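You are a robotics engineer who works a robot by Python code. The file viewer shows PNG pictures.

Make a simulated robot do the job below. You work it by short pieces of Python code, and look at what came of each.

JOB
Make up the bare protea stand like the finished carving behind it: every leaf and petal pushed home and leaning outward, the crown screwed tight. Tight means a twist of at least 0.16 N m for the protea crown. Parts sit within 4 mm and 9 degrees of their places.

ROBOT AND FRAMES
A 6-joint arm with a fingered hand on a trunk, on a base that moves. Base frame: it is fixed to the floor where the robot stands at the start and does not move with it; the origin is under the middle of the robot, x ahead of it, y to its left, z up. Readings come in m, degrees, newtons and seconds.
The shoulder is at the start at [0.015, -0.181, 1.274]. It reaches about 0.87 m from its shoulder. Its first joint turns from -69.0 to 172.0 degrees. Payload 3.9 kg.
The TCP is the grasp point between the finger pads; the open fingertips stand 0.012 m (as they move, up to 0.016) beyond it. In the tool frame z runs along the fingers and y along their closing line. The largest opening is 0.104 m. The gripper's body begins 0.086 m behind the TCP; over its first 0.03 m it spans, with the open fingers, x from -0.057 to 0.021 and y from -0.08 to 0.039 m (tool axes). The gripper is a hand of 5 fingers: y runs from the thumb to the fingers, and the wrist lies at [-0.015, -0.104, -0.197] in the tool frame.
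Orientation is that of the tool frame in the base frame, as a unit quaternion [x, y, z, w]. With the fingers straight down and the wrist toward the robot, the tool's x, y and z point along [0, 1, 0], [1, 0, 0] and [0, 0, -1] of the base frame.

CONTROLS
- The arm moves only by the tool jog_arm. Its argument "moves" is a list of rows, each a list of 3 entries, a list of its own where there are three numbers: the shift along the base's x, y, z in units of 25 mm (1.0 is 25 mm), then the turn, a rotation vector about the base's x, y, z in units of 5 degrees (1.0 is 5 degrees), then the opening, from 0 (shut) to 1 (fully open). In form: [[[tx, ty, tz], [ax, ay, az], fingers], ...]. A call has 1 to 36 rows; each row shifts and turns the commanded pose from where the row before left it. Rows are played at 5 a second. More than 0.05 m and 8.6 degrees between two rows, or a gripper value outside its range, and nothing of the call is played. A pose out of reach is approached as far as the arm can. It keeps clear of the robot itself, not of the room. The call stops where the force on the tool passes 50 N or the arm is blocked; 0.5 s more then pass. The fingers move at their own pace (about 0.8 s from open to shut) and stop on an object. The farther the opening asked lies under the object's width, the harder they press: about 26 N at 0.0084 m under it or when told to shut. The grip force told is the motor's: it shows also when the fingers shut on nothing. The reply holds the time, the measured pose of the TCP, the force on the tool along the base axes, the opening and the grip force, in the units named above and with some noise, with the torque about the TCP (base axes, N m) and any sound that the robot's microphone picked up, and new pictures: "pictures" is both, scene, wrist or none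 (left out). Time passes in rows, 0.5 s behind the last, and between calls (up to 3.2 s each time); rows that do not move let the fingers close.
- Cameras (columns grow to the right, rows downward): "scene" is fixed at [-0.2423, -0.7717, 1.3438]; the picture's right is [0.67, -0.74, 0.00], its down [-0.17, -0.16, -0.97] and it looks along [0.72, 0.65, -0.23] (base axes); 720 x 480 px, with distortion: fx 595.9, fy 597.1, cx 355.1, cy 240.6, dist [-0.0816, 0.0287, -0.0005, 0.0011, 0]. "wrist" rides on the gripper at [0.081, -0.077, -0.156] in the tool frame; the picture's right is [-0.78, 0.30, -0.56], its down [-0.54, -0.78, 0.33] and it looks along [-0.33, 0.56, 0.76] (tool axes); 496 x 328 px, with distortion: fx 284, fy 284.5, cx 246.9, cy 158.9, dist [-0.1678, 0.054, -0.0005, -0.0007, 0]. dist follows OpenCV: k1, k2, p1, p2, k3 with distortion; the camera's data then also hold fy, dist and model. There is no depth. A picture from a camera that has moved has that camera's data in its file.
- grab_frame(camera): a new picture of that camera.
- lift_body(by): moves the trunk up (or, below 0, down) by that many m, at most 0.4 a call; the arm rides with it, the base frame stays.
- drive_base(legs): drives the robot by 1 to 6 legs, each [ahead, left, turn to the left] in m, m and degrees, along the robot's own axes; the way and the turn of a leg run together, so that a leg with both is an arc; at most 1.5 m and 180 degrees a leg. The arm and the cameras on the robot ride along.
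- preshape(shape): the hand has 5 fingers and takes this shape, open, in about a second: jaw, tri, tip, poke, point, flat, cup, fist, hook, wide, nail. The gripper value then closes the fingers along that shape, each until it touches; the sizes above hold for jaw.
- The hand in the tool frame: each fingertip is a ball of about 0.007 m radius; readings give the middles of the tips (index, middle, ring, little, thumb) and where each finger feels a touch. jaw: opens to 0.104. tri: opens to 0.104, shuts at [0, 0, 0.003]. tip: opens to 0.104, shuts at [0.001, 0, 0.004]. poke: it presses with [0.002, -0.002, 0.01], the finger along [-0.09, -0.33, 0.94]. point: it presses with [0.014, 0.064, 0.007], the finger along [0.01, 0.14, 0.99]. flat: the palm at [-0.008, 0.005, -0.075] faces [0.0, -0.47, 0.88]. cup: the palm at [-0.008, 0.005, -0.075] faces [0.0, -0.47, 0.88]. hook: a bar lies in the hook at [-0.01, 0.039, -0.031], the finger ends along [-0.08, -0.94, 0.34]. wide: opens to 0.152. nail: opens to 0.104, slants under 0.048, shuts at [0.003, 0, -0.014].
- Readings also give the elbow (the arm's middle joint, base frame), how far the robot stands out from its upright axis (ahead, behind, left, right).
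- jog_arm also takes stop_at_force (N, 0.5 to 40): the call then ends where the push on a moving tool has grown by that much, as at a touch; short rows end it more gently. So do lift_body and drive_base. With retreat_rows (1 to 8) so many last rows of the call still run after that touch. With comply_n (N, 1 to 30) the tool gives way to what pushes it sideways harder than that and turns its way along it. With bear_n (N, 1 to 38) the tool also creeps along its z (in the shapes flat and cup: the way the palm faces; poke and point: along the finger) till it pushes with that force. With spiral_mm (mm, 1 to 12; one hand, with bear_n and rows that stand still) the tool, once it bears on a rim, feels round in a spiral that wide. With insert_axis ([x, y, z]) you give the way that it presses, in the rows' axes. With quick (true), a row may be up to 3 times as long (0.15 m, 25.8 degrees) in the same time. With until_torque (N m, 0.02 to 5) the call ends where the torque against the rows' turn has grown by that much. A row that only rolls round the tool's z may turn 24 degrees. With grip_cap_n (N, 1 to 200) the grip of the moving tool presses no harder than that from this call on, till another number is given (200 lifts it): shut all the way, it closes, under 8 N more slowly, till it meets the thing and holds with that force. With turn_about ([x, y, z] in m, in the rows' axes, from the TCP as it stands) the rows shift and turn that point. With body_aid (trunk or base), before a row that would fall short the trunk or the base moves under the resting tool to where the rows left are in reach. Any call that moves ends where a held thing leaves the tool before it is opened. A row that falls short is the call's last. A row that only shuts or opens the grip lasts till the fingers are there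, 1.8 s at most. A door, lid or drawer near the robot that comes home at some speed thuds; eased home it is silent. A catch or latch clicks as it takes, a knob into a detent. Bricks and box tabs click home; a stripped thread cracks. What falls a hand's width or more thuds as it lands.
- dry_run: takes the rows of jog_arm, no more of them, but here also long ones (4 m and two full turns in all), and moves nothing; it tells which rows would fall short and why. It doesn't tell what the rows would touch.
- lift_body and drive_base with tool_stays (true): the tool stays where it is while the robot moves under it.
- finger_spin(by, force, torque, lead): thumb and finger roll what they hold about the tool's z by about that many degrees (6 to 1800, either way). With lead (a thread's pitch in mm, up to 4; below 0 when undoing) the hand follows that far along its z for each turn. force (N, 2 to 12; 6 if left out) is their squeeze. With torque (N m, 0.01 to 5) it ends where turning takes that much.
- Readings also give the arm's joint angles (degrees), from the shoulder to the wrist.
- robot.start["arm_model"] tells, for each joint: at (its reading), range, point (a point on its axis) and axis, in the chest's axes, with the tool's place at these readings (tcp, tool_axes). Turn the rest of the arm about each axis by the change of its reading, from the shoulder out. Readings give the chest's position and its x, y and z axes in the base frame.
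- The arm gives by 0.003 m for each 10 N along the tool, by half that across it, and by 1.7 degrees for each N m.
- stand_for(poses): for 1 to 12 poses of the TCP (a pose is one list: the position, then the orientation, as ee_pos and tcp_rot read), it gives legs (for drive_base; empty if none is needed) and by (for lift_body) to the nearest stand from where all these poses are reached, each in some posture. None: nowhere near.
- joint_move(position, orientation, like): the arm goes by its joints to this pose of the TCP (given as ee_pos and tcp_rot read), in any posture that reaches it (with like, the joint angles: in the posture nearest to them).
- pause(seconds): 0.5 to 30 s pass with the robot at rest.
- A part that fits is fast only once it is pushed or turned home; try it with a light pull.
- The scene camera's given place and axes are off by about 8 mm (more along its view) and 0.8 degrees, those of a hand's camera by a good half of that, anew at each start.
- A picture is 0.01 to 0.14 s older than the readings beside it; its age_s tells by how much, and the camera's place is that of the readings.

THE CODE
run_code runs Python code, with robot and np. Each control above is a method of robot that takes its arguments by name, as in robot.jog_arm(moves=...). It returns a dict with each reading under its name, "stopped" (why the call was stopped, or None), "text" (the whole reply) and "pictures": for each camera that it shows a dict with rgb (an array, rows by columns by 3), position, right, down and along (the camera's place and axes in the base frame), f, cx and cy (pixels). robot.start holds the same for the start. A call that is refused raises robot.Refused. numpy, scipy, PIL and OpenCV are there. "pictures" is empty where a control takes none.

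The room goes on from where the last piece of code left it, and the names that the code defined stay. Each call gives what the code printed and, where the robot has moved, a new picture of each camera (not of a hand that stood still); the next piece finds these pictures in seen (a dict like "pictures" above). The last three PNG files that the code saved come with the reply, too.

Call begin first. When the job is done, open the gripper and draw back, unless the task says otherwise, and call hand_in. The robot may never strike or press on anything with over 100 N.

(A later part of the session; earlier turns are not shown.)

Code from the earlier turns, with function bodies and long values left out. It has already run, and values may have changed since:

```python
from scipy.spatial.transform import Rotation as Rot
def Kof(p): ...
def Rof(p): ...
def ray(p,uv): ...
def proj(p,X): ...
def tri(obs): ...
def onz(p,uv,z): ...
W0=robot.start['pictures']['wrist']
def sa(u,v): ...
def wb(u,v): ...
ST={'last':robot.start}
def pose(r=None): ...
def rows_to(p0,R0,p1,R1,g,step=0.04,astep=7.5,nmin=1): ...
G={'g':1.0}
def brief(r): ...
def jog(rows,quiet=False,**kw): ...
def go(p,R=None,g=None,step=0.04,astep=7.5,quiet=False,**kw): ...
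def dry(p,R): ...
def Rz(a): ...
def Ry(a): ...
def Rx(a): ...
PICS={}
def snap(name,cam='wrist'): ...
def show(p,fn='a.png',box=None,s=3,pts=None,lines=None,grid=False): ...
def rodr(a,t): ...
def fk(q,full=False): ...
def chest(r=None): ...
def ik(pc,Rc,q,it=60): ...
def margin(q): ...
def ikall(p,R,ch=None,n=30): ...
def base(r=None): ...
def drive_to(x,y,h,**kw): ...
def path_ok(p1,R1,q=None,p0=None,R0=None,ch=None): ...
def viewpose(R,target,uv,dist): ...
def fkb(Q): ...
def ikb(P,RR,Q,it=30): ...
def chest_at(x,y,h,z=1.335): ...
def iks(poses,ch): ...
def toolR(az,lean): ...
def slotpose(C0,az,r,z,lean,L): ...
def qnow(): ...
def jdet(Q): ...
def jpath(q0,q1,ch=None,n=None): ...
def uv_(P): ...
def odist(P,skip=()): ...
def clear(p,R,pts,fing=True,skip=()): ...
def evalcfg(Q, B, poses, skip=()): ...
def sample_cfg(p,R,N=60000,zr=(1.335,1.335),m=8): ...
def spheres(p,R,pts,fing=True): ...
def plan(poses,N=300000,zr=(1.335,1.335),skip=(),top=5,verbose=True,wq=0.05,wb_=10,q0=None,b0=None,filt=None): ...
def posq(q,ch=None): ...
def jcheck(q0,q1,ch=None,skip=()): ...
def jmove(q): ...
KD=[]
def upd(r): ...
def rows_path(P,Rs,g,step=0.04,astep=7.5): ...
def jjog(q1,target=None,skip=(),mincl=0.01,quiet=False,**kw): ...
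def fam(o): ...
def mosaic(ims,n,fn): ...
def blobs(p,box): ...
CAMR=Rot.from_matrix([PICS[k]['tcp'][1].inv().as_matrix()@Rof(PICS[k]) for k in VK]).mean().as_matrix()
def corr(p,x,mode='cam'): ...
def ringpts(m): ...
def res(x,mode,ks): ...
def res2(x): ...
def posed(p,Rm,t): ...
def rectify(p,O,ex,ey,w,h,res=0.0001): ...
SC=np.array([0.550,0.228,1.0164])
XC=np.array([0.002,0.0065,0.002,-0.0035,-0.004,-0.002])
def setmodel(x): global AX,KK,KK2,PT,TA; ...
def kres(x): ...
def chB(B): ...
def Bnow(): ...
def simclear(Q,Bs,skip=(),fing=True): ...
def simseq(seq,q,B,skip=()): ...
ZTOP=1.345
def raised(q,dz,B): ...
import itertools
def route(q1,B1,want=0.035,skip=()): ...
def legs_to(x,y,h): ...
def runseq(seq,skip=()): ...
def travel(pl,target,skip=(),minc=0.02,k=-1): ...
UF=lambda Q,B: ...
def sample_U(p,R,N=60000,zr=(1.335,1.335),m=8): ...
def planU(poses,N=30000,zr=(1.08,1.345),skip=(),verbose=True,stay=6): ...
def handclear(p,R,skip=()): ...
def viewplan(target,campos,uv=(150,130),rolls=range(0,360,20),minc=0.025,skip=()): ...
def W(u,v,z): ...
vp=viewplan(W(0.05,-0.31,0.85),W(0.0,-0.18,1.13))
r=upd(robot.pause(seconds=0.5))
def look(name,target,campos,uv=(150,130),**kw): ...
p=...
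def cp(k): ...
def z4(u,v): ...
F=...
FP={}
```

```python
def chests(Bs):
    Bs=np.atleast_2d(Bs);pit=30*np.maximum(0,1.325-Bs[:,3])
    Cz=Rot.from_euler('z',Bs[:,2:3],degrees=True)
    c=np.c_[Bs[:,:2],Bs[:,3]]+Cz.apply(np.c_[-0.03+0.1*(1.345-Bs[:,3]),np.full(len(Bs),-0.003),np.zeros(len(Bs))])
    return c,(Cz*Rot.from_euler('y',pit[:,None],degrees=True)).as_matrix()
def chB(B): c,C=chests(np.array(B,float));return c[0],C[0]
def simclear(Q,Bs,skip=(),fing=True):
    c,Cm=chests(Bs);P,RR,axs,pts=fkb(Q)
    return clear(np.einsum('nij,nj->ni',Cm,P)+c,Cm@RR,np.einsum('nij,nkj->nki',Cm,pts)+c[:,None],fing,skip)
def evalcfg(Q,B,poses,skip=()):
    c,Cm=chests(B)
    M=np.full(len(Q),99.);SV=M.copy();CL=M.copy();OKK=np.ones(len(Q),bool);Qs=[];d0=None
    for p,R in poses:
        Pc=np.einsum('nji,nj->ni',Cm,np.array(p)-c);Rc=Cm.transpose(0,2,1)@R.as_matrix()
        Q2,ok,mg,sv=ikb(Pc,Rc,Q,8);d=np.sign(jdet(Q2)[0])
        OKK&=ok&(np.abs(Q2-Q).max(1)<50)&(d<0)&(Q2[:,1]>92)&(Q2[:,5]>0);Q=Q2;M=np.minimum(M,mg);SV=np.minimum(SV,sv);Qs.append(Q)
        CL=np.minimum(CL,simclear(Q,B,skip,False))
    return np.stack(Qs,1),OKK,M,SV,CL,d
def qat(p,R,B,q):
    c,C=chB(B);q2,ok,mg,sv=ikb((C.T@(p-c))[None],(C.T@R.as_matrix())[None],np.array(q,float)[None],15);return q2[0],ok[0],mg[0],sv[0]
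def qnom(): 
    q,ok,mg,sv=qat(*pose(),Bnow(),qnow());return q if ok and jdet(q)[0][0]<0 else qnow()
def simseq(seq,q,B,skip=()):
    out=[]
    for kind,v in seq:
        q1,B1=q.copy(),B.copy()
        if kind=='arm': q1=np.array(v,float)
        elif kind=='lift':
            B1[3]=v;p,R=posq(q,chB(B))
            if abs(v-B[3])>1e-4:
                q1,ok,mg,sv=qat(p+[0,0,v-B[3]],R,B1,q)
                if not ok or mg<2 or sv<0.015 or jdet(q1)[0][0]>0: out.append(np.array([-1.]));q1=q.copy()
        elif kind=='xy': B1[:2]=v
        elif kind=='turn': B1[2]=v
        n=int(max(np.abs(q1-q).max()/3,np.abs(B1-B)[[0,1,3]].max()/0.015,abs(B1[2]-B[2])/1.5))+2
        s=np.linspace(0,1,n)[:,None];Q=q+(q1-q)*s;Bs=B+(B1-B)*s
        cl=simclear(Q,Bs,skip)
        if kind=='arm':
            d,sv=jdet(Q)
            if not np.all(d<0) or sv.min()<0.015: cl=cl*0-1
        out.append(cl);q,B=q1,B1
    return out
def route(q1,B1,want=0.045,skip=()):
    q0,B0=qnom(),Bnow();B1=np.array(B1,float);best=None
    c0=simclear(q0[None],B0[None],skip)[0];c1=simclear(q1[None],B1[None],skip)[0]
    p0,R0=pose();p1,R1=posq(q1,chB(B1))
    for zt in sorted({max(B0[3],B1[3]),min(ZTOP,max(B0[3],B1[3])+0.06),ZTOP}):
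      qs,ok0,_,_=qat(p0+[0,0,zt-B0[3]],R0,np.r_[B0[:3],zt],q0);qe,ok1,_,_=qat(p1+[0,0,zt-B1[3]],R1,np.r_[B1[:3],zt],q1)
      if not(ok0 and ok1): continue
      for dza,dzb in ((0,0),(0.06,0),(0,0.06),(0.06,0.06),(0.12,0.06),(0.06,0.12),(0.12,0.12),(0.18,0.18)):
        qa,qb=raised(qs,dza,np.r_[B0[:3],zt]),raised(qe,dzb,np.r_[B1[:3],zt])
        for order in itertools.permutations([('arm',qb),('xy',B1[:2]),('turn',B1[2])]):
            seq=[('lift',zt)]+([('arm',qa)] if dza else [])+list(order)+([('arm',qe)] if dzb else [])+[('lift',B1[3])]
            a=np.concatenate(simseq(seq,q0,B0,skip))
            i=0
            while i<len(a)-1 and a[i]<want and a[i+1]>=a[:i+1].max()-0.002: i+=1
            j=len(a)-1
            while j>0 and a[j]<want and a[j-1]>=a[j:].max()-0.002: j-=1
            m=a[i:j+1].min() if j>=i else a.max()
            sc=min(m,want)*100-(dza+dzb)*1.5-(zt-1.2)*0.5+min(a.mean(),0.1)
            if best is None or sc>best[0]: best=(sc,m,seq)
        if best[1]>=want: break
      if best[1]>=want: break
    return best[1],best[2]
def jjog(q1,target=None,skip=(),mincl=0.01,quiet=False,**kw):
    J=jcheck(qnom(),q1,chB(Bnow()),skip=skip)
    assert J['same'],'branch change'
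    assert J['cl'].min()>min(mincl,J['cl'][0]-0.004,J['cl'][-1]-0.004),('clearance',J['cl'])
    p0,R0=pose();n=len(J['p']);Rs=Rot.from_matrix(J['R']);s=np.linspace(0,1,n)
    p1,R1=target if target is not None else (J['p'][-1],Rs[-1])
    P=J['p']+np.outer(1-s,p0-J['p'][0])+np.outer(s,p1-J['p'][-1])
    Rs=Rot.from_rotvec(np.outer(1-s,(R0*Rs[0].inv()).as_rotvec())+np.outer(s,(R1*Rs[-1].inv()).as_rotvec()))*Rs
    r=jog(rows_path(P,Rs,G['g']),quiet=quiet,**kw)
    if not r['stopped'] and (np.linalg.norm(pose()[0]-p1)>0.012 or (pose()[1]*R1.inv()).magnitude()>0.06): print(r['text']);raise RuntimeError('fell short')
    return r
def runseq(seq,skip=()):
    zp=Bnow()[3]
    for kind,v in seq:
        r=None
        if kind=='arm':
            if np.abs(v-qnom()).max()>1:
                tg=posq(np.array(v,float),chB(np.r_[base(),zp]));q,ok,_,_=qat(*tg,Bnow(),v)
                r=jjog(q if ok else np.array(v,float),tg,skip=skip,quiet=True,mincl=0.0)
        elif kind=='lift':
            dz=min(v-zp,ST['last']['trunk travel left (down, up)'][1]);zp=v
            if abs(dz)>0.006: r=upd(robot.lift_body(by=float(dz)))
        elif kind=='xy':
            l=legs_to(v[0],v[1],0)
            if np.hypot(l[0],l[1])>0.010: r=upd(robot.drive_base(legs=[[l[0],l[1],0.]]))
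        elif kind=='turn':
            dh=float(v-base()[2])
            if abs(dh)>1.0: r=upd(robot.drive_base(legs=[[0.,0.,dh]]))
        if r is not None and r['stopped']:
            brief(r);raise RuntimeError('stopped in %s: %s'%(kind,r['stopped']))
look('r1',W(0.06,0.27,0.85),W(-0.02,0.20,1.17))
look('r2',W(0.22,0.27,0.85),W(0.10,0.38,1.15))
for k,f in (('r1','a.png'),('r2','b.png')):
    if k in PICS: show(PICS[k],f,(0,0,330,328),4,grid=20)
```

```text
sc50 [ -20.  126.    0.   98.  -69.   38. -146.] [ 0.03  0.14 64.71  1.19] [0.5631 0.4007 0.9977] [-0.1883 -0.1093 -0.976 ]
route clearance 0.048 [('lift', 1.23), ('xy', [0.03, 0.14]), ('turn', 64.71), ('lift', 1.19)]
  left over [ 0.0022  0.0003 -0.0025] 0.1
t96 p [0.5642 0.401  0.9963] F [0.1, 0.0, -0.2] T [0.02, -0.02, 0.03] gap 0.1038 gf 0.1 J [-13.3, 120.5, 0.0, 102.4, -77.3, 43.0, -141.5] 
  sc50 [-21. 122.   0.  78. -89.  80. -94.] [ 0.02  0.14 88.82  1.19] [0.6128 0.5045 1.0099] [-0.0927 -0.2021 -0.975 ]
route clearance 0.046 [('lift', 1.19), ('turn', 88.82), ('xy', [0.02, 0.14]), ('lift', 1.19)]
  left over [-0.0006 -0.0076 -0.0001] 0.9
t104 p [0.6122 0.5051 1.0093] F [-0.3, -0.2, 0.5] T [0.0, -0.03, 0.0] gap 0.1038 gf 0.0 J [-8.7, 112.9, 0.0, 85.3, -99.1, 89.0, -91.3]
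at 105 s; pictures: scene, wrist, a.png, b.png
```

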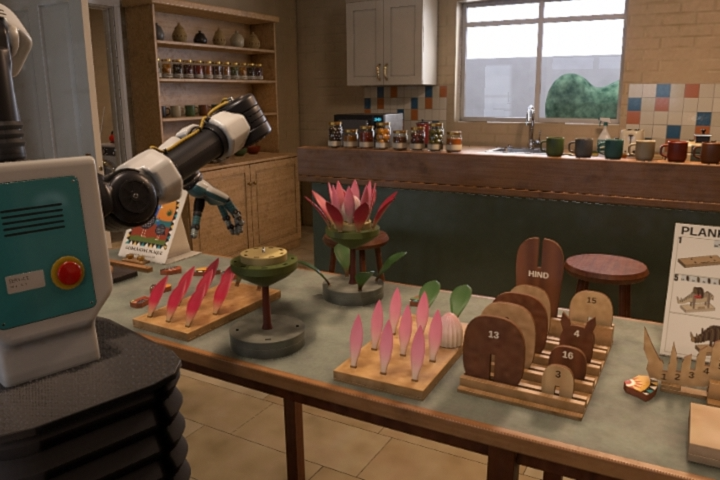

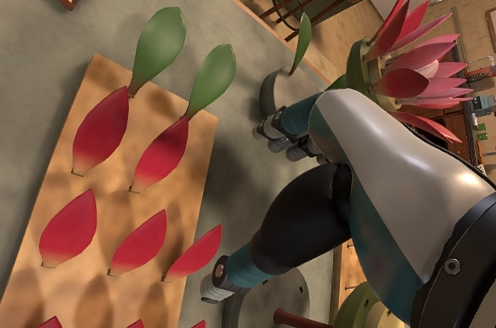

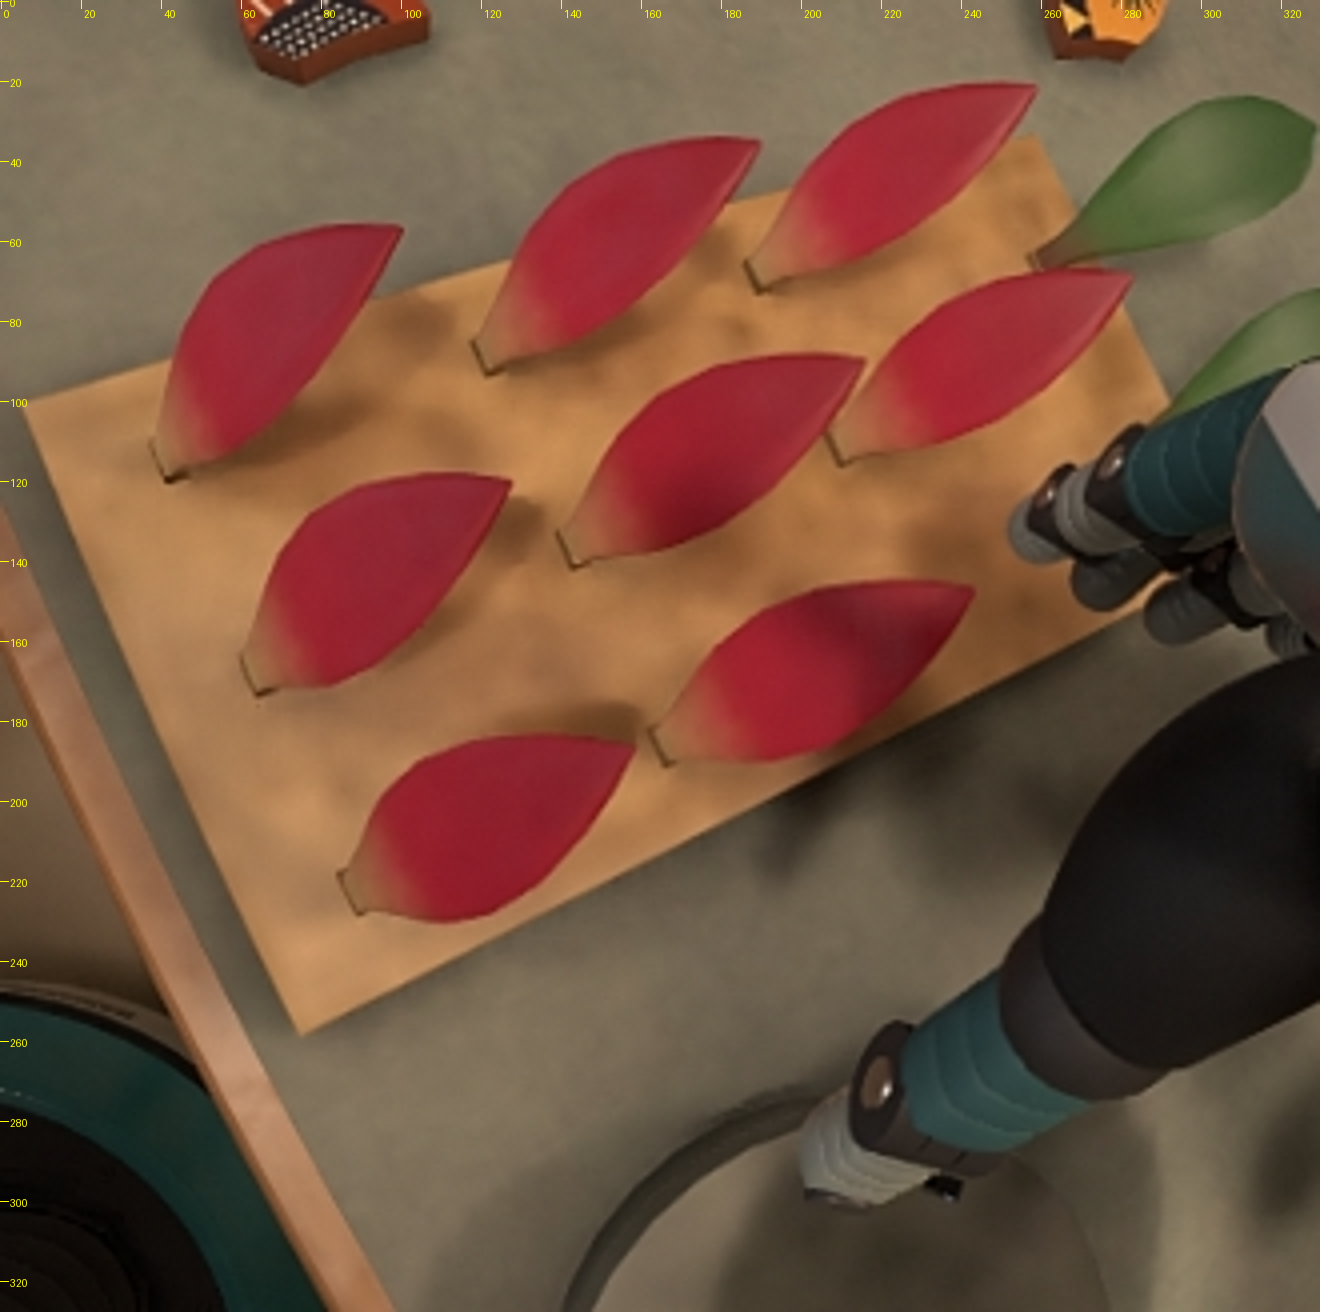

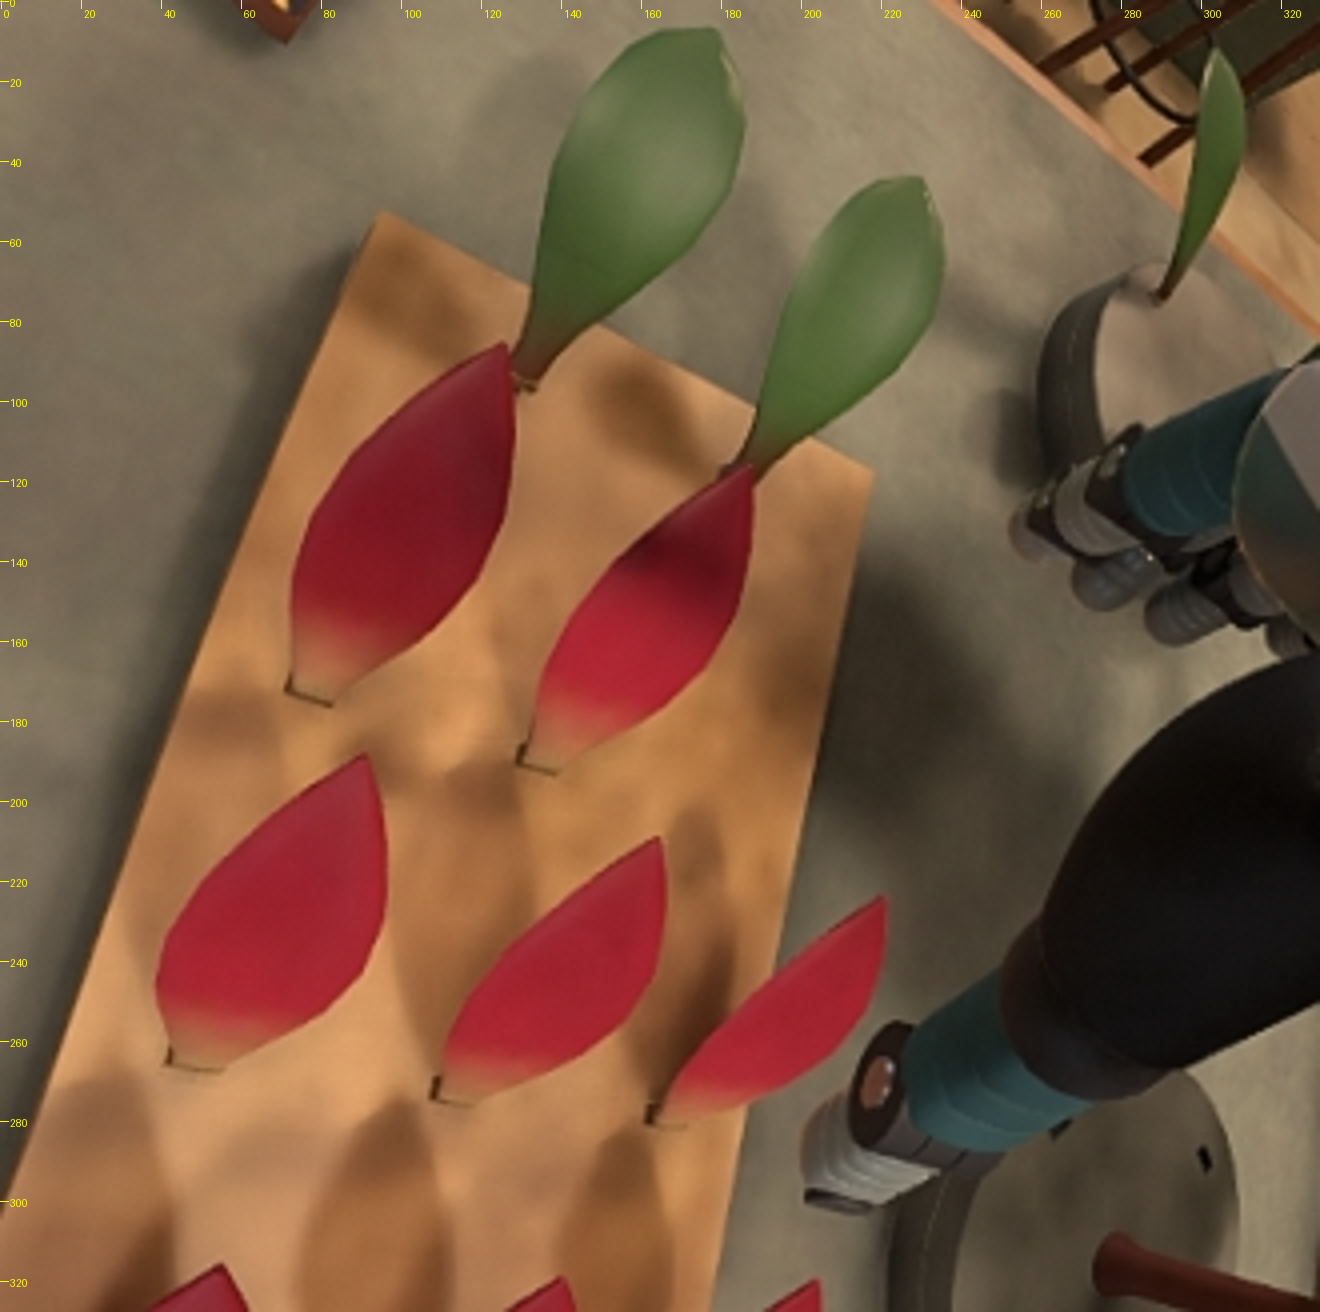

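```python
def status():
    c,C=chest();P,RR,axs,pts=fkb(qnow()[None])
    S,rad=spheres(P@C.T+c,C@RR,pts@C.T+c,True);D=(odist(S)-rad)[0]
    print('base',base(),'chest z %.3f'%c[2],'ypr',np.degrees(Rot.from_matrix(C).as_euler('ZYX')).round(1),'arm clear %.3f'%D[:11].min(),'hand %.3f'%D[11:].min(),'q',qnow(),'tcp',pose()[0],np.round(uv_(pose()[0]),3))
status()
for q,(c,C),(p,R) in KD[-12:]:
    print(q,c,np.degrees(Rot.from_matrix(C).as_euler('ZYX')).round(1),p)
F={'rNL':[('w2',wb(160,172)),('w3',wb(145,332)),('r1',z4(20,402))],
'rNR':[('w2',wb(282,412)),('w3',wb(288,599)),('r1',z4(301,1036))],
'rFL':[('r1',z4(1037,135)),('r2',z4(381,210)),('w2',wb(569,101))],
'rFR':[('w2',wb(668,270)),('w3',wb(691,394)),('r2',z4(875,471))],
'rt10':[('w2',wb(463,77)),('w3',wb(470,215)),('r1',z4(761,142)),('r2',z4(366,754))],
'rt11':[('w2',wb(504,150)),('w3',wb(519,299)),('r1',z4(865,360)),('r2',z4(660,836))],
'rt12':[('w2',wb(552,226)),('w3',wb(570,385)),('r1',z4(975,591)),('r2',z4(884,896))],
'rt20':[('w2',wb(563,65)),('w3',wb(579,190)),('r1',z4(1037,87)),('r2',z4(505,342))],
'rt21':[('w2',wb(605,132)),('w3',wb(624,265)),('r1',z4(1133,273)),('r2',z4(751,464))],
'rt00':[('w2',wb(341,93)),('w3',wb(338,250)),('r1',z4(403,228)),('r2',z4(221,1264))],
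'rt02':[('w2',wb(435,258)),('w3',wb(446,439)),('r1',z4(636,747)),('r2',z4(819,1279))],
'rs10 nearedge':[('r1',z4(480,358)),('r2',z4(193,1068))],
'rs12 nearedge':[('r1',z4(658,748)),('r2',z4(666,1125))],
'rs20 nearedge':[('r1',z4(753,276)),('r2',z4(308,699))],
'rs21 nearedge':[('r1',z4(833,447)),('r2',z4(537,769))],
'rtipL0':[('w2',wb(684,89)),('w3',wb(706,199)),('r1',z4(1316,126)),('r2',z4(715,28))],
'rtipL1':[('w2',wb(730,162)),('w3',wb(755,279)),('r2',z4(921,177))]}
for n,o in F.items():
    X,e=tri([(cp(k),uv) for k,uv in o]);FP[n]=X;print(n,X,np.round(uv_(X),4),[a.tolist() for a in e])
```

```text
base [ 0.0271  0.1398 89.5   ] chest z 1.186 ypr [89.1  5.4  0.2] arm clear 0.153 hand 0.058 q [ -8.9 113.1   0.   85.2 -98.9  88.9 -91.3] tcp [0.612  0.5056 1.0092] [0.127 0.254]
[ -13.1  130.5    0.    89.3  -54.2   50.3 -159. ] [-0.0026  0.1384  1.227 ] [30.8  2.1 -0.7] [0.6168 0.0574 1.1529]
[  -4.7  128.2    0.    96.5  -61.1   53.7 -152.4] [0.0354 0.1435 1.2264] [64.8  3.6  0.2] [0.565  0.4015 1.1523]
[ -16.3  122.8    0.   101.6  -74.8   41.2 -142.1] [0.0368 0.1432 1.2276] [64.8  3.7  0.2] [0.5626 0.4017 1.0367]
[ -12.7  120.5    0.   102.9  -77.6   43.4 -141. ] [0.0383 0.1492 1.1922] [64.8  5.2  0.2] [0.5609 0.4004 1.0002]
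[ -13.3  120.5    0.   102.4  -77.3   43.  -141.5] [0.0387 0.1495 1.1923] [64.8  5.2  0.2] [0.5642 0.401  0.9963]
[ -13.2  120.4    0.   102.4  -77.4   43.  -141.5] [0.0387 0.1495 1.1922] [64.8  5.2  0.2] [0.5644 0.4008 0.9963]
[  -6.1  122.8    0.   100.8  -70.4   49.8 -146.5] [0.0383 0.1494 1.1922] [64.8  5.2  0.2] [0.5654 0.4013 1.0586]
[  -5.8  122.6    0.   101.1  -70.9   49.9 -146.2] [0.0345 0.1534 1.1918] [89.1  5.2  0.2] [0.4092 0.5983 1.0577]
[-11.9 115.6   0.   83.5 -96.2  86.3 -92.3] [0.0341 0.152  1.1916] [89.1  5.2  0.2] [0.6122 0.5111 1.0165]
[-11.7 115.5   0.   83.6 -96.4  86.3 -92.2] [0.034  0.1528 1.1863] [89.1  5.4  0.2] [0.6134 0.5121 1.01  ]
[ -8.7 112.9   0.   85.3 -99.1  89.  -91.3] [0.0343 0.1526 1.1863] [89.1  5.4  0.3] [0.6122 0.5051 1.0093]
[ -8.9 113.1   0.   85.2 -98.9  88.9 -91.3] [0.0341 0.1529 1.1863] [89.1  5.4  0.2] [0.612  0.5056 1.0092]
rNL [0.3942 0.5636 0.817 ] [-0.07    0.3633] [[-0.6, -0.3], [0.6, 0.2], [0.3, 0.1]]
rNR [0.434 0.377 0.815] [-0.0765  0.1726] [[0.1, 0.1], [0.2, 0.1], [-0.5, -0.3]]
rFL [0.7436 0.6363 0.8234] [0.2866 0.3493] [[0.1, -0.0], [1.3, -1.0], [-0.7, 0.1]]
rFR [0.7812 0.454  0.8251] [0.279  0.1634] [[0.0, -0.3], [0.1, 0.3], [-0.2, 0.1]]
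rt10 [0.5893 0.5745 0.913 ] [0.1219 0.3267] [[-0.2, -0.3], [0.7, 0.8], [-0.9, -0.7], [-0.3, -0.3]]
rt11 [0.603  0.5105 0.9129] [0.1198 0.2612] [[0.4, -0.2], [0.4, 0.4], [-0.8, -0.2], [-0.7, 0.3]]
rt12 [0.6174 0.4463 0.9131] [0.1182 0.1955] [[-0.3, -0.1], [0.4, 0.2], [-0.2, -0.1], [0.1, -0.1]]
rt20 [0.6807 0.5946 0.9132] [0.2155 0.324 ] [[0.1, -0.1], [0.3, 0.5], [-0.6, -0.6], [-0.2, 0.0]]
rt21 [0.6948 0.5306 0.9136] [0.2138 0.2586] [[-0.2, -0.3], [0.5, 0.3], [-0.3, 0.1], [-0.3, 0.0]]
rt00 [0.4974 0.5545 0.912 ] [0.0279 0.3295] [[-0.0, -0.2], [1.0, 0.5], [-2.0, -0.2], [-0.6, -0.6]]
rt02 [0.5257 0.4262 0.9129] [0.0243 0.1982] [[-0.1, -0.3], [0.6, -0.0], [-1.3, 0.8], [-0.3, -0.5]]
rs10 nearedge [0.5185 0.5584 0.8255] [0.0494 0.3282] [[-0.9, -0.2], [0.9, -0.9]]
rs12 nearedge [0.5467 0.4309 0.8266] [0.0459 0.1977] [[-0.3, -0.0], [0.2, -0.3]]
rs20 nearedge [0.6103 0.5784 0.8263] [0.1433 0.3254] [[-0.8, -0.1], [0.8, -0.7]]
rs21 nearedge [0.6238 0.515  0.8271] [0.141  0.2606] [[-0.5, -0.0], [0.4, -0.4]]
rtipL0 [0.8145 0.5977 0.8977] [0.3461 0.2948] [[-0.2, -0.2], [0.2, 0.5], [0.0, -0.4], [0.0, -0.2]]
rtipL1 [0.8319 0.5198 0.8977] [0.3442 0.215 ] [[-0.3, -0.3], [0.3, 0.4], [-0.0, -0.2]]
at 105 s; pictures: none, as the robot has not moved
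```

```python
r=upd(robot.lift_body(by=0.12));status()
def grip(g,n=1,**kw):
    G['g']=g;return jog([[[0,0,0],[0,0,0],float(g)]]*n,quiet=True,**kw)
ims=[]
for sh in ('tip','tri','jaw','nail'):
    r=upd(robot.preshape(shape=sh))
    for g in (0.5,0.25,0.04):
        r=grip(g,3);print(sh,g,r['finger_gap'],r['fingertips'])
        p=snap('h_%s_%d'%(sh,g*100));ims.append(show(p,None,(150,60,400,310),2))
mosaic(ims[:6],3,'a.png');mosaic(ims[6:],3,'b.png')
```

```text
base [ 0.0271  0.1398 89.5   ] chest z 1.305 ypr [89.1  1.6  0.3] arm clear 0.250 hand 0.137 q [-19.1 118.1   0.   82.  -93.3  83.7 -90.8] tcp [0.6127 0.5047 1.1282] [0.128 0.253]
tip 0.5 0.0509 [[0.0001, 0.0331, 0.0042], [-0.0091, -0.0039, -0.0475], [-0.0247, -0.0069, -0.0553], [-0.0358, -0.0083, -0.0626], [-0.0012, -0.0342, 0.0032]]
tip 0.25 0.0266 [[0.0, 0.0198, 0.0042], [-0.0091, -0.0039, -0.0475], [-0.0247, -0.0069, -0.0553], [-0.0367, -0.0079, -0.0608], [0.0002, -0.0207, 0.0027]]
tip 0.04 0.0029 [[0.0006, 0.009, 0.0037], [-0.0091, -0.0039, -0.0475], [-0.0248, -0.0065, -0.056], [-0.0356, -0.0085, -0.0626], [-0.0003, -0.01, 0.0023]]
tri 0.5 0.0511 [[0.0085, 0.0318, 0.0034], [-0.0087, 0.0338, 0.0042], [-0.0258, -0.0067, -0.0561], [-0.0369, -0.0082, -0.0626], [0.0001, -0.0339, 0.0033]]
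tri 0.25 0.0249 [[0.0099, 0.0206, 0.0037], [-0.0084, 0.0198, 0.004], [-0.0258, -0.007, -0.0544], [-0.0369, -0.0077, -0.0609], [-0.0005, -0.0211, 0.0025]]
tri 0.04 0.0043 [[0.0092, 0.0092, 0.0038], [-0.009, 0.0093, 0.0043], [-0.0253, -0.0073, -0.0561], [-0.0365, -0.0078, -0.0627], [0.0002, -0.0097, 0.0036]]
jaw 0.5 0.0517 [[0.0064, 0.0328, 0.0037], [-0.0109, 0.0336, 0.0033], [-0.0273, 0.0333, -0.0003], [-0.0431, 0.0351, -0.0125], [-0.0004, -0.032, 0.0029]]
jaw 0.25 0.0269 [[0.0059, 0.0192, 0.0045], [-0.0109, 0.0203, 0.0044], [-0.0272, 0.0205, 0.0], [-0.0438, 0.0224, -0.0123], [0.0004, -0.0198, 0.0036]]
jaw 0.04 0.0045 [[0.0057, 0.0091, 0.0037], [-0.0112, 0.0104, 0.0037], [-0.0284, 0.0098, 0.0005], [-0.042, 0.0111, -0.0122], [0.0003, -0.0087, 0.0032]]
nail 0.5 0.0516 [[0.001, 0.0332, -0.0118], [-0.0087, -0.0035, -0.0469], [-0.0249, -0.0075, -0.0551], [-0.036, -0.009, -0.0626], [-0.0002, -0.0338, -0.0122]]
nail 0.25 0.0269 [[0.002, 0.021, -0.0143], [-0.0087, -0.0035, -0.0469], [-0.0249, -0.0075, -0.0551], [-0.036, -0.009, -0.0626], [0.0021, -0.0202, -0.0152]]
nail 0.04 0.0041 [[0.0045, 0.0094, -0.0144], [-0.0093, -0.0041, -0.0467], [-0.0258, -0.0066, -0.0558], [-0.036, -0.009, -0.0626], [0.0033, -0.0101, -0.015]]
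at 131 s; pictures: scene, wrist, a.png, b.png
```

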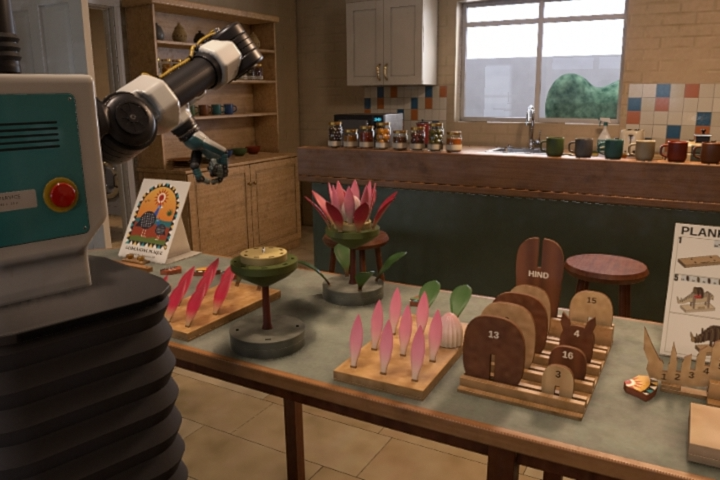

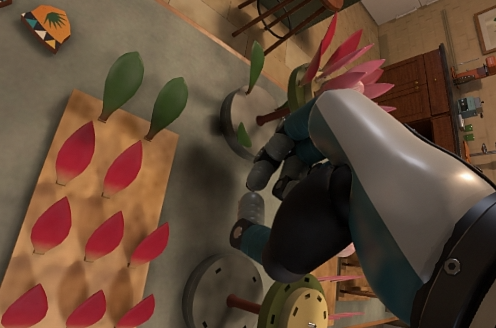

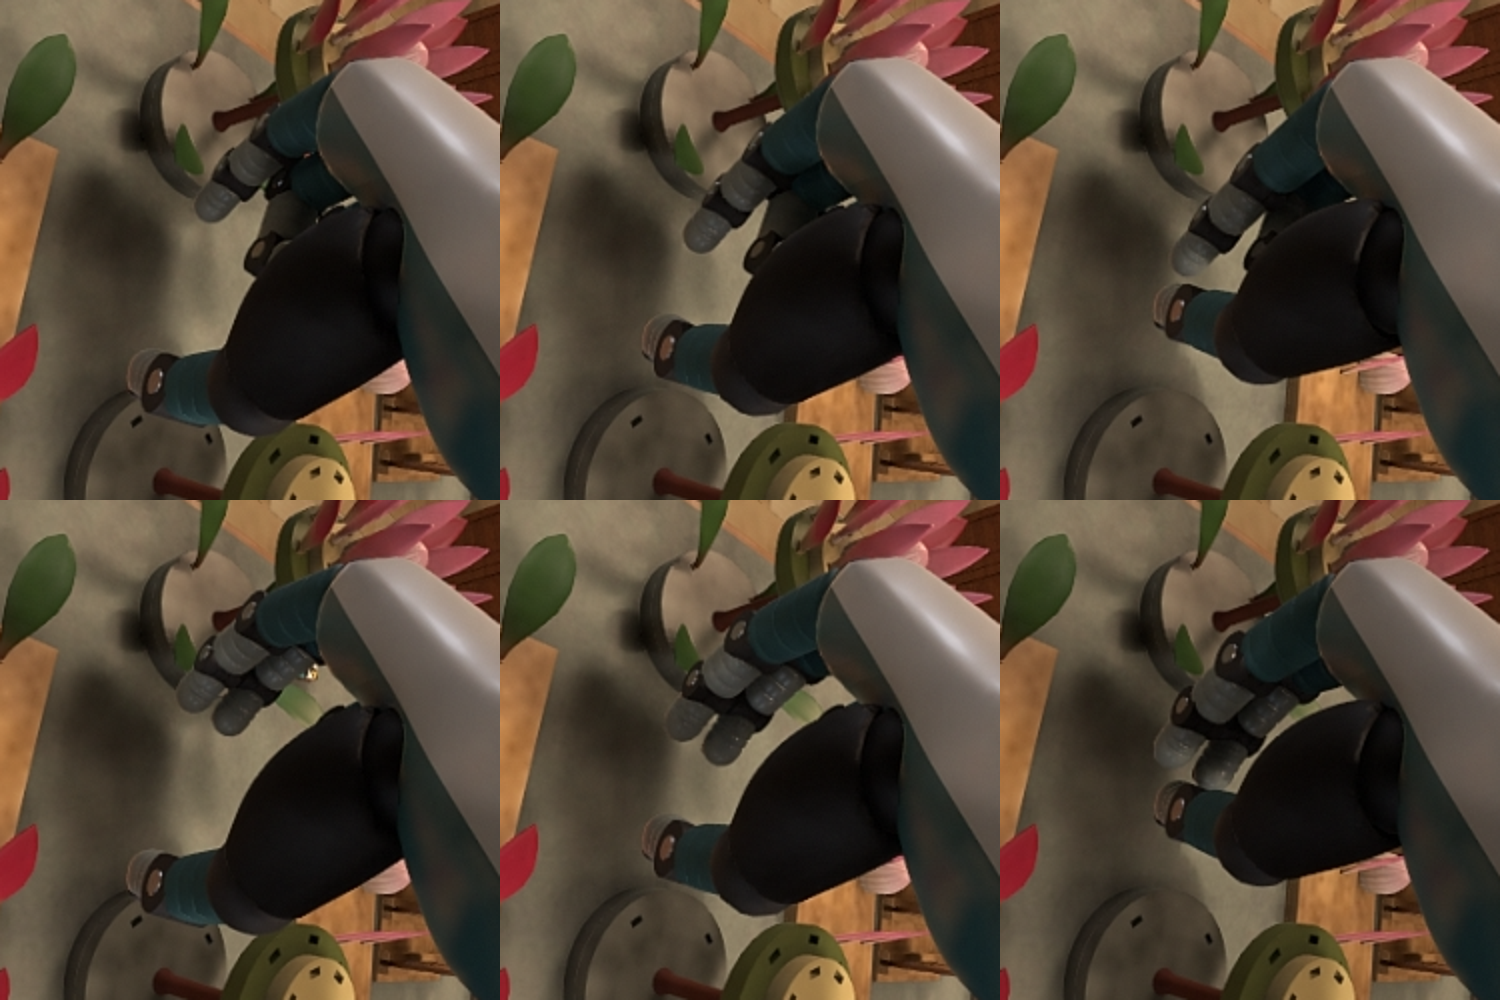

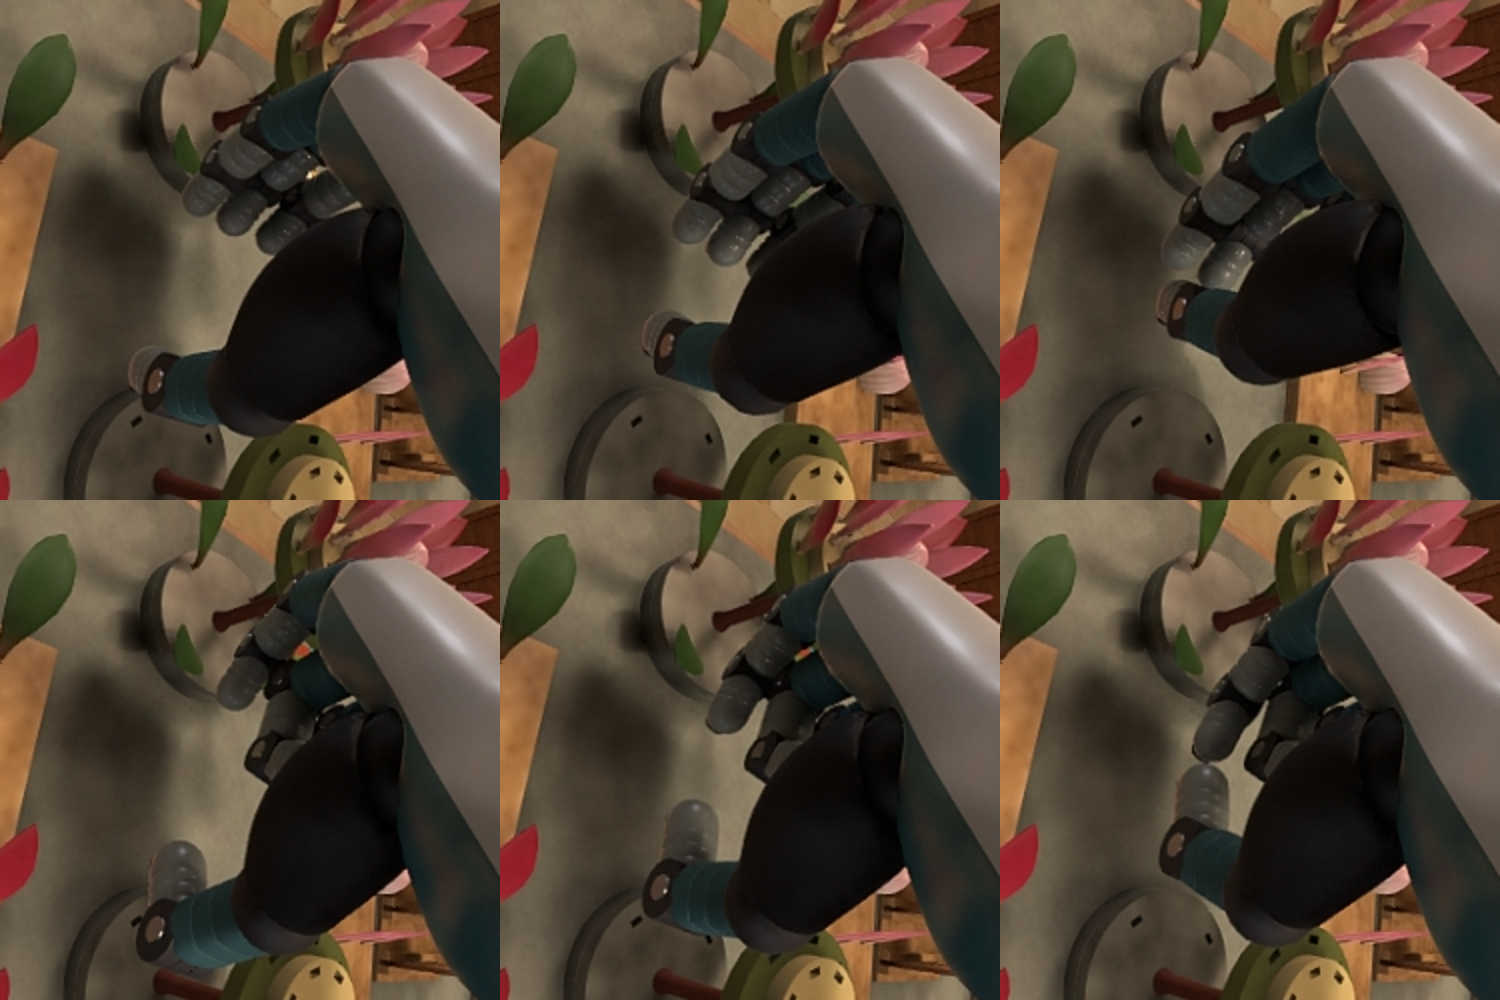

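```python
r=upd(robot.preshape(shape='tri'));G['g']=1.0
def ring(c,r,z,n=48):
    t=np.linspace(0,2*np.pi,n+1);return np.c_[c[0]+r*np.cos(t),c[1]+r*np.sin(t),np.full(n+1,z)]
CR=FP['crowntop'][:2]
prof=[(0,0.024),(0.01,0.026),(0.02,0.0265),(0.03,0.026),(0.04,0.024),(0.05,0.020),(0.06,0.013)]
ims=[]
for k in ('p1','p2','p3','w0','w1'):
    p=cp(k);c=proj(p,np.r_[CR,0.86]);box=(c[0]-40,c[1]-40,c[0]+40,c[1]+40)
    ims.append(show(p,None,box,5))
    ims.append(show(p,None,box,5,lines=[proj(p,ring(CR,r_,0.827+h)) for h,r_ in prof]))
mosaic(ims,4,'a.png')
show(PICS['s2'],'b.png',(425,300,480,360),14)
```

```text
at 132 s; pictures: scene, wrist, a.png, b.png
```

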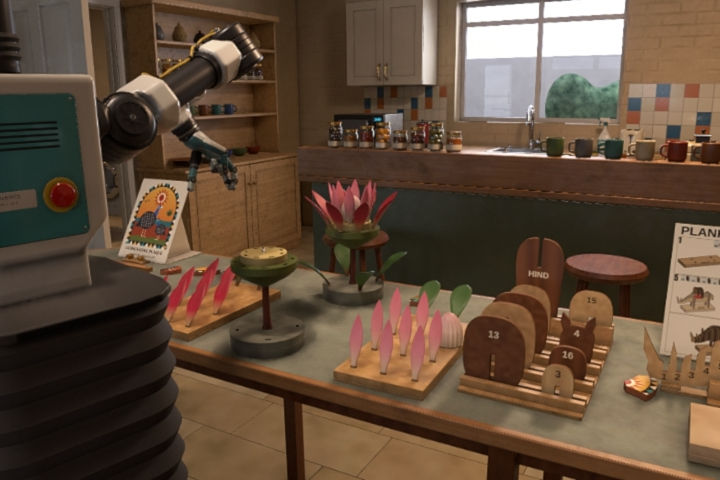

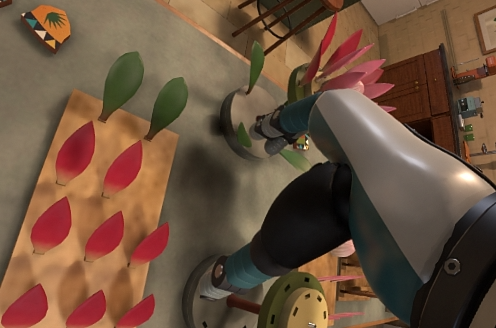

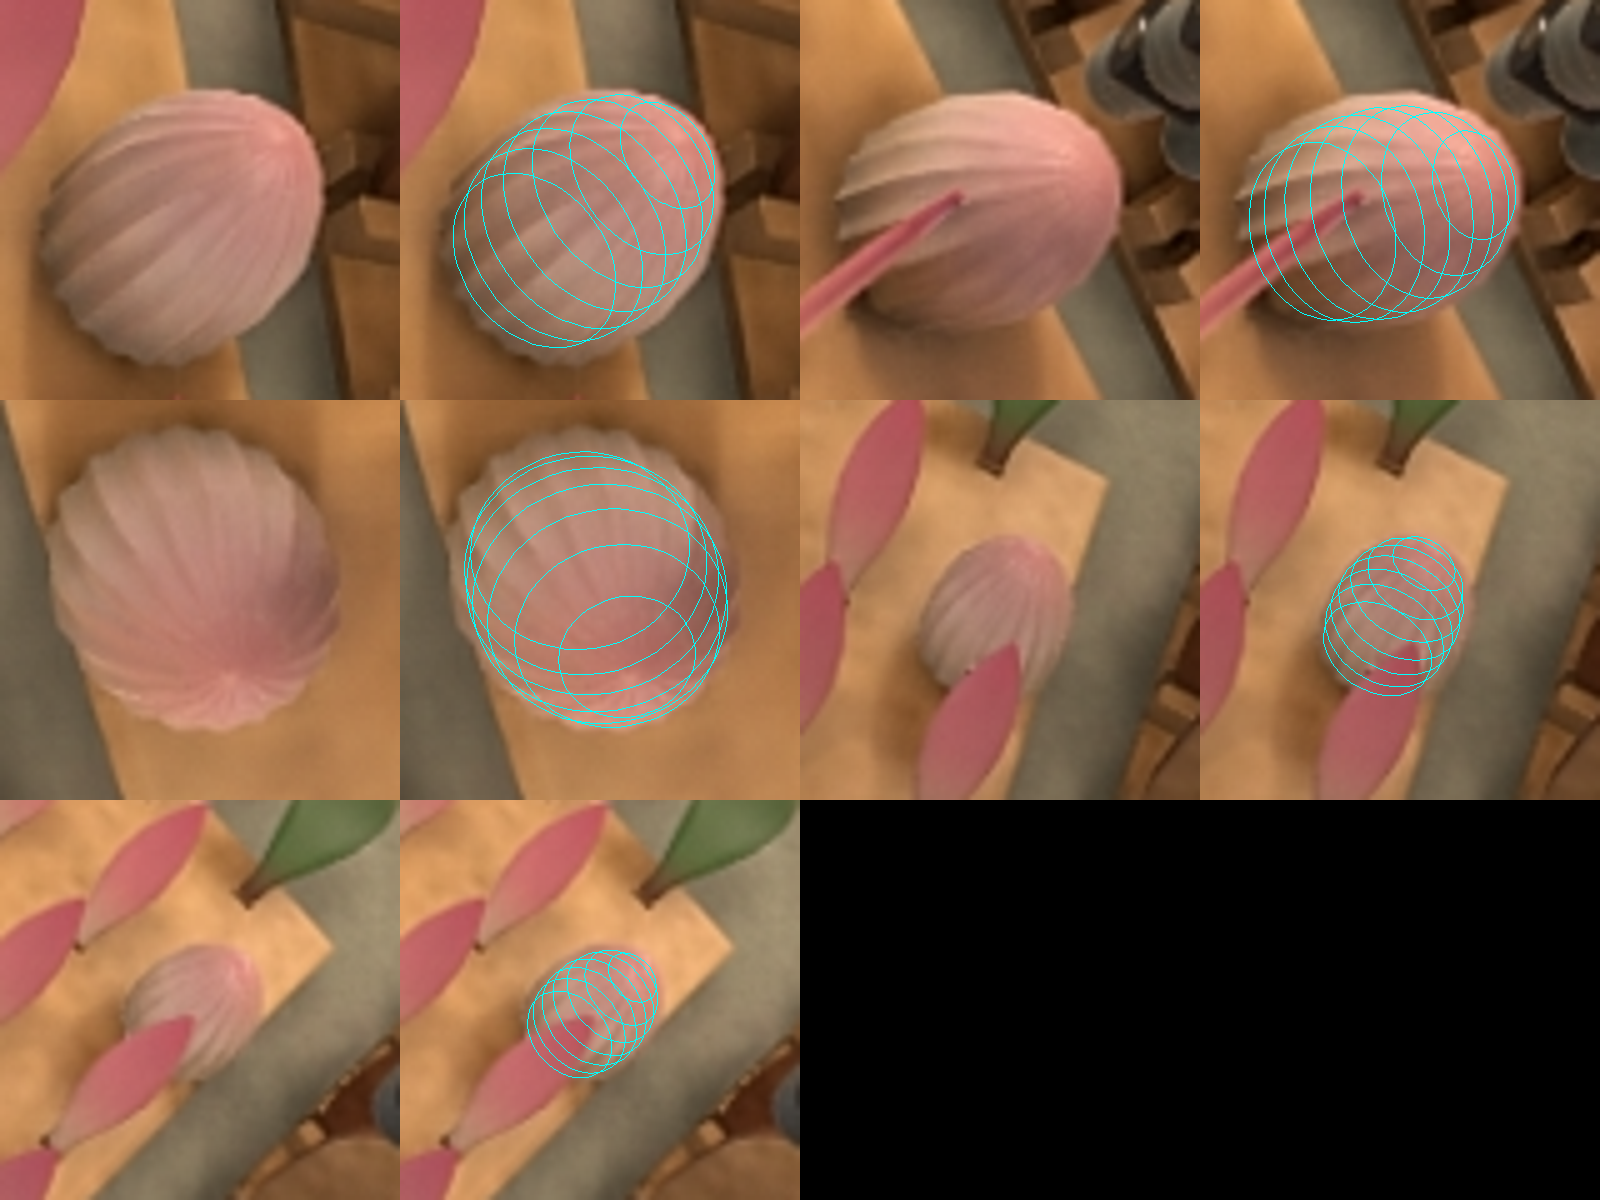

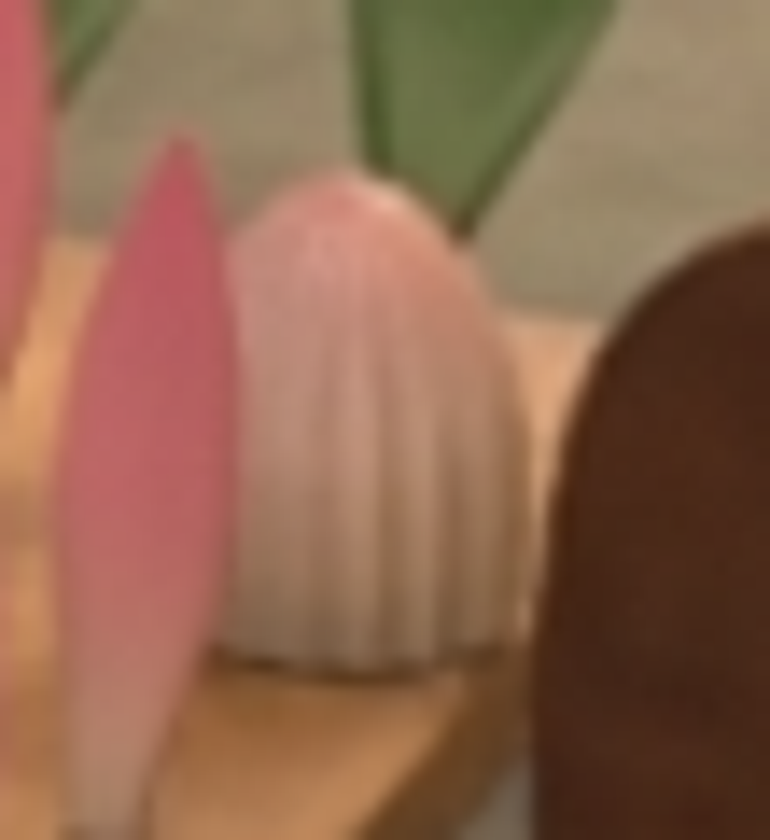

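```python
CAMp=np.array([0.0812,-0.0775,-0.1555])
def toolcam(p,xc=None):
    xc=XC if xc is None else xc
    return posed(p,CAMR@Rot.from_rotvec(xc[3:6]).as_matrix(),CAMp+CAMR@xc[:3])
def ballcirc(cam,c,r):
    d=np.array(c)-cam['position'];d/=np.linalg.norm(d);a=np.cross(d,[0,0,1]);a/=np.linalg.norm(a);b=np.cross(d,a);t=np.linspace(0,6.3,30)[:,None]
    return proj(cam,np.array(c)+r*(np.cos(t)*a+np.sin(t)*b))
ims=[]
for k,tips in [('h_tri_4',[[0.0092,0.0092,0.0038],[-0.009,0.0093,0.0043],[0.0002,-0.0097,0.0036]]),('h_tip_25',[[0.0,0.0198,0.0042],[0.0002,-0.0207,0.0027]]),('h_nail_25',[[0.002,0.021,-0.0143],[0.0021,-0.0202,-0.0152]])]:
    for xc in (np.zeros(6),XC):
        cam=toolcam(PICS[k],xc);ims.append(show(PICS[k],None,(205,155,285,255),6,lines=[ballcirc(cam,t,0.007) for t in tips]))
mosaic([ims[i] for i in (0,2,4,1,3,5)],3,'a.png')
ims=[]
for k in ('v0','v2','v4','v7','w2','p3'):
    p=cp(k);c=proj(p,SC);ims.append(show(p,None,(c[0]-20,c[1]-20,c[0]+20,c[1]+20),10,lines=[proj(p,ring(SC,0.0025,SC[2]+h)) for h in (0,0.012)]))
mosaic(ims,3,'b.png')
for n,o in {'lsA':[('w1',wb(140,116)),('w2',wb(498,667)),('w3',wb(523,865))],'lsB':[('w1',wb(55,3)),('w2',wb(435,531)),('w3',wb(453,724))],'lsC':[('w1',wb(267,82)),('p3',z4(1236,113)),('r2',z4(1204,1158))]}.items():
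    X,e=tri([(cp(k),uv) for k,uv in o]);FP[n]=X;d=X-SC;print(n,X,np.hypot(*d[:2]),np.degrees(np.arctan2(d[1],d[0])),[a.tolist() for a in e])
print('rhino',[np.round(uv_(onz(cp('w0'),wb(*a),0.82)),3) for a in ((502,440),(640,70))])
```

```text
lsA [0.5096 0.1755 0.8395] 0.06625009575062961 -127.6287667346811 [[-0.5, 0.3], [0.0, -0.3], [0.6, 0.0]]
lsB [0.4991 0.2713 0.8389] 0.06676836302026098 139.60742724101988 [[-0.1, 0.1], [-0.2, -0.1], [0.4, 0.1]]
lsC [0.6035 0.1853 0.841 ] 0.06843195394701282 -38.63408538277729 [[-0.4, 0.5], [0.3, 0.9], [0.2, 0.2]]
rhino [array([-0.019, -0.457]), array([ 0.391, -0.487])]
at 132 s; pictures: a.png, b.png
```

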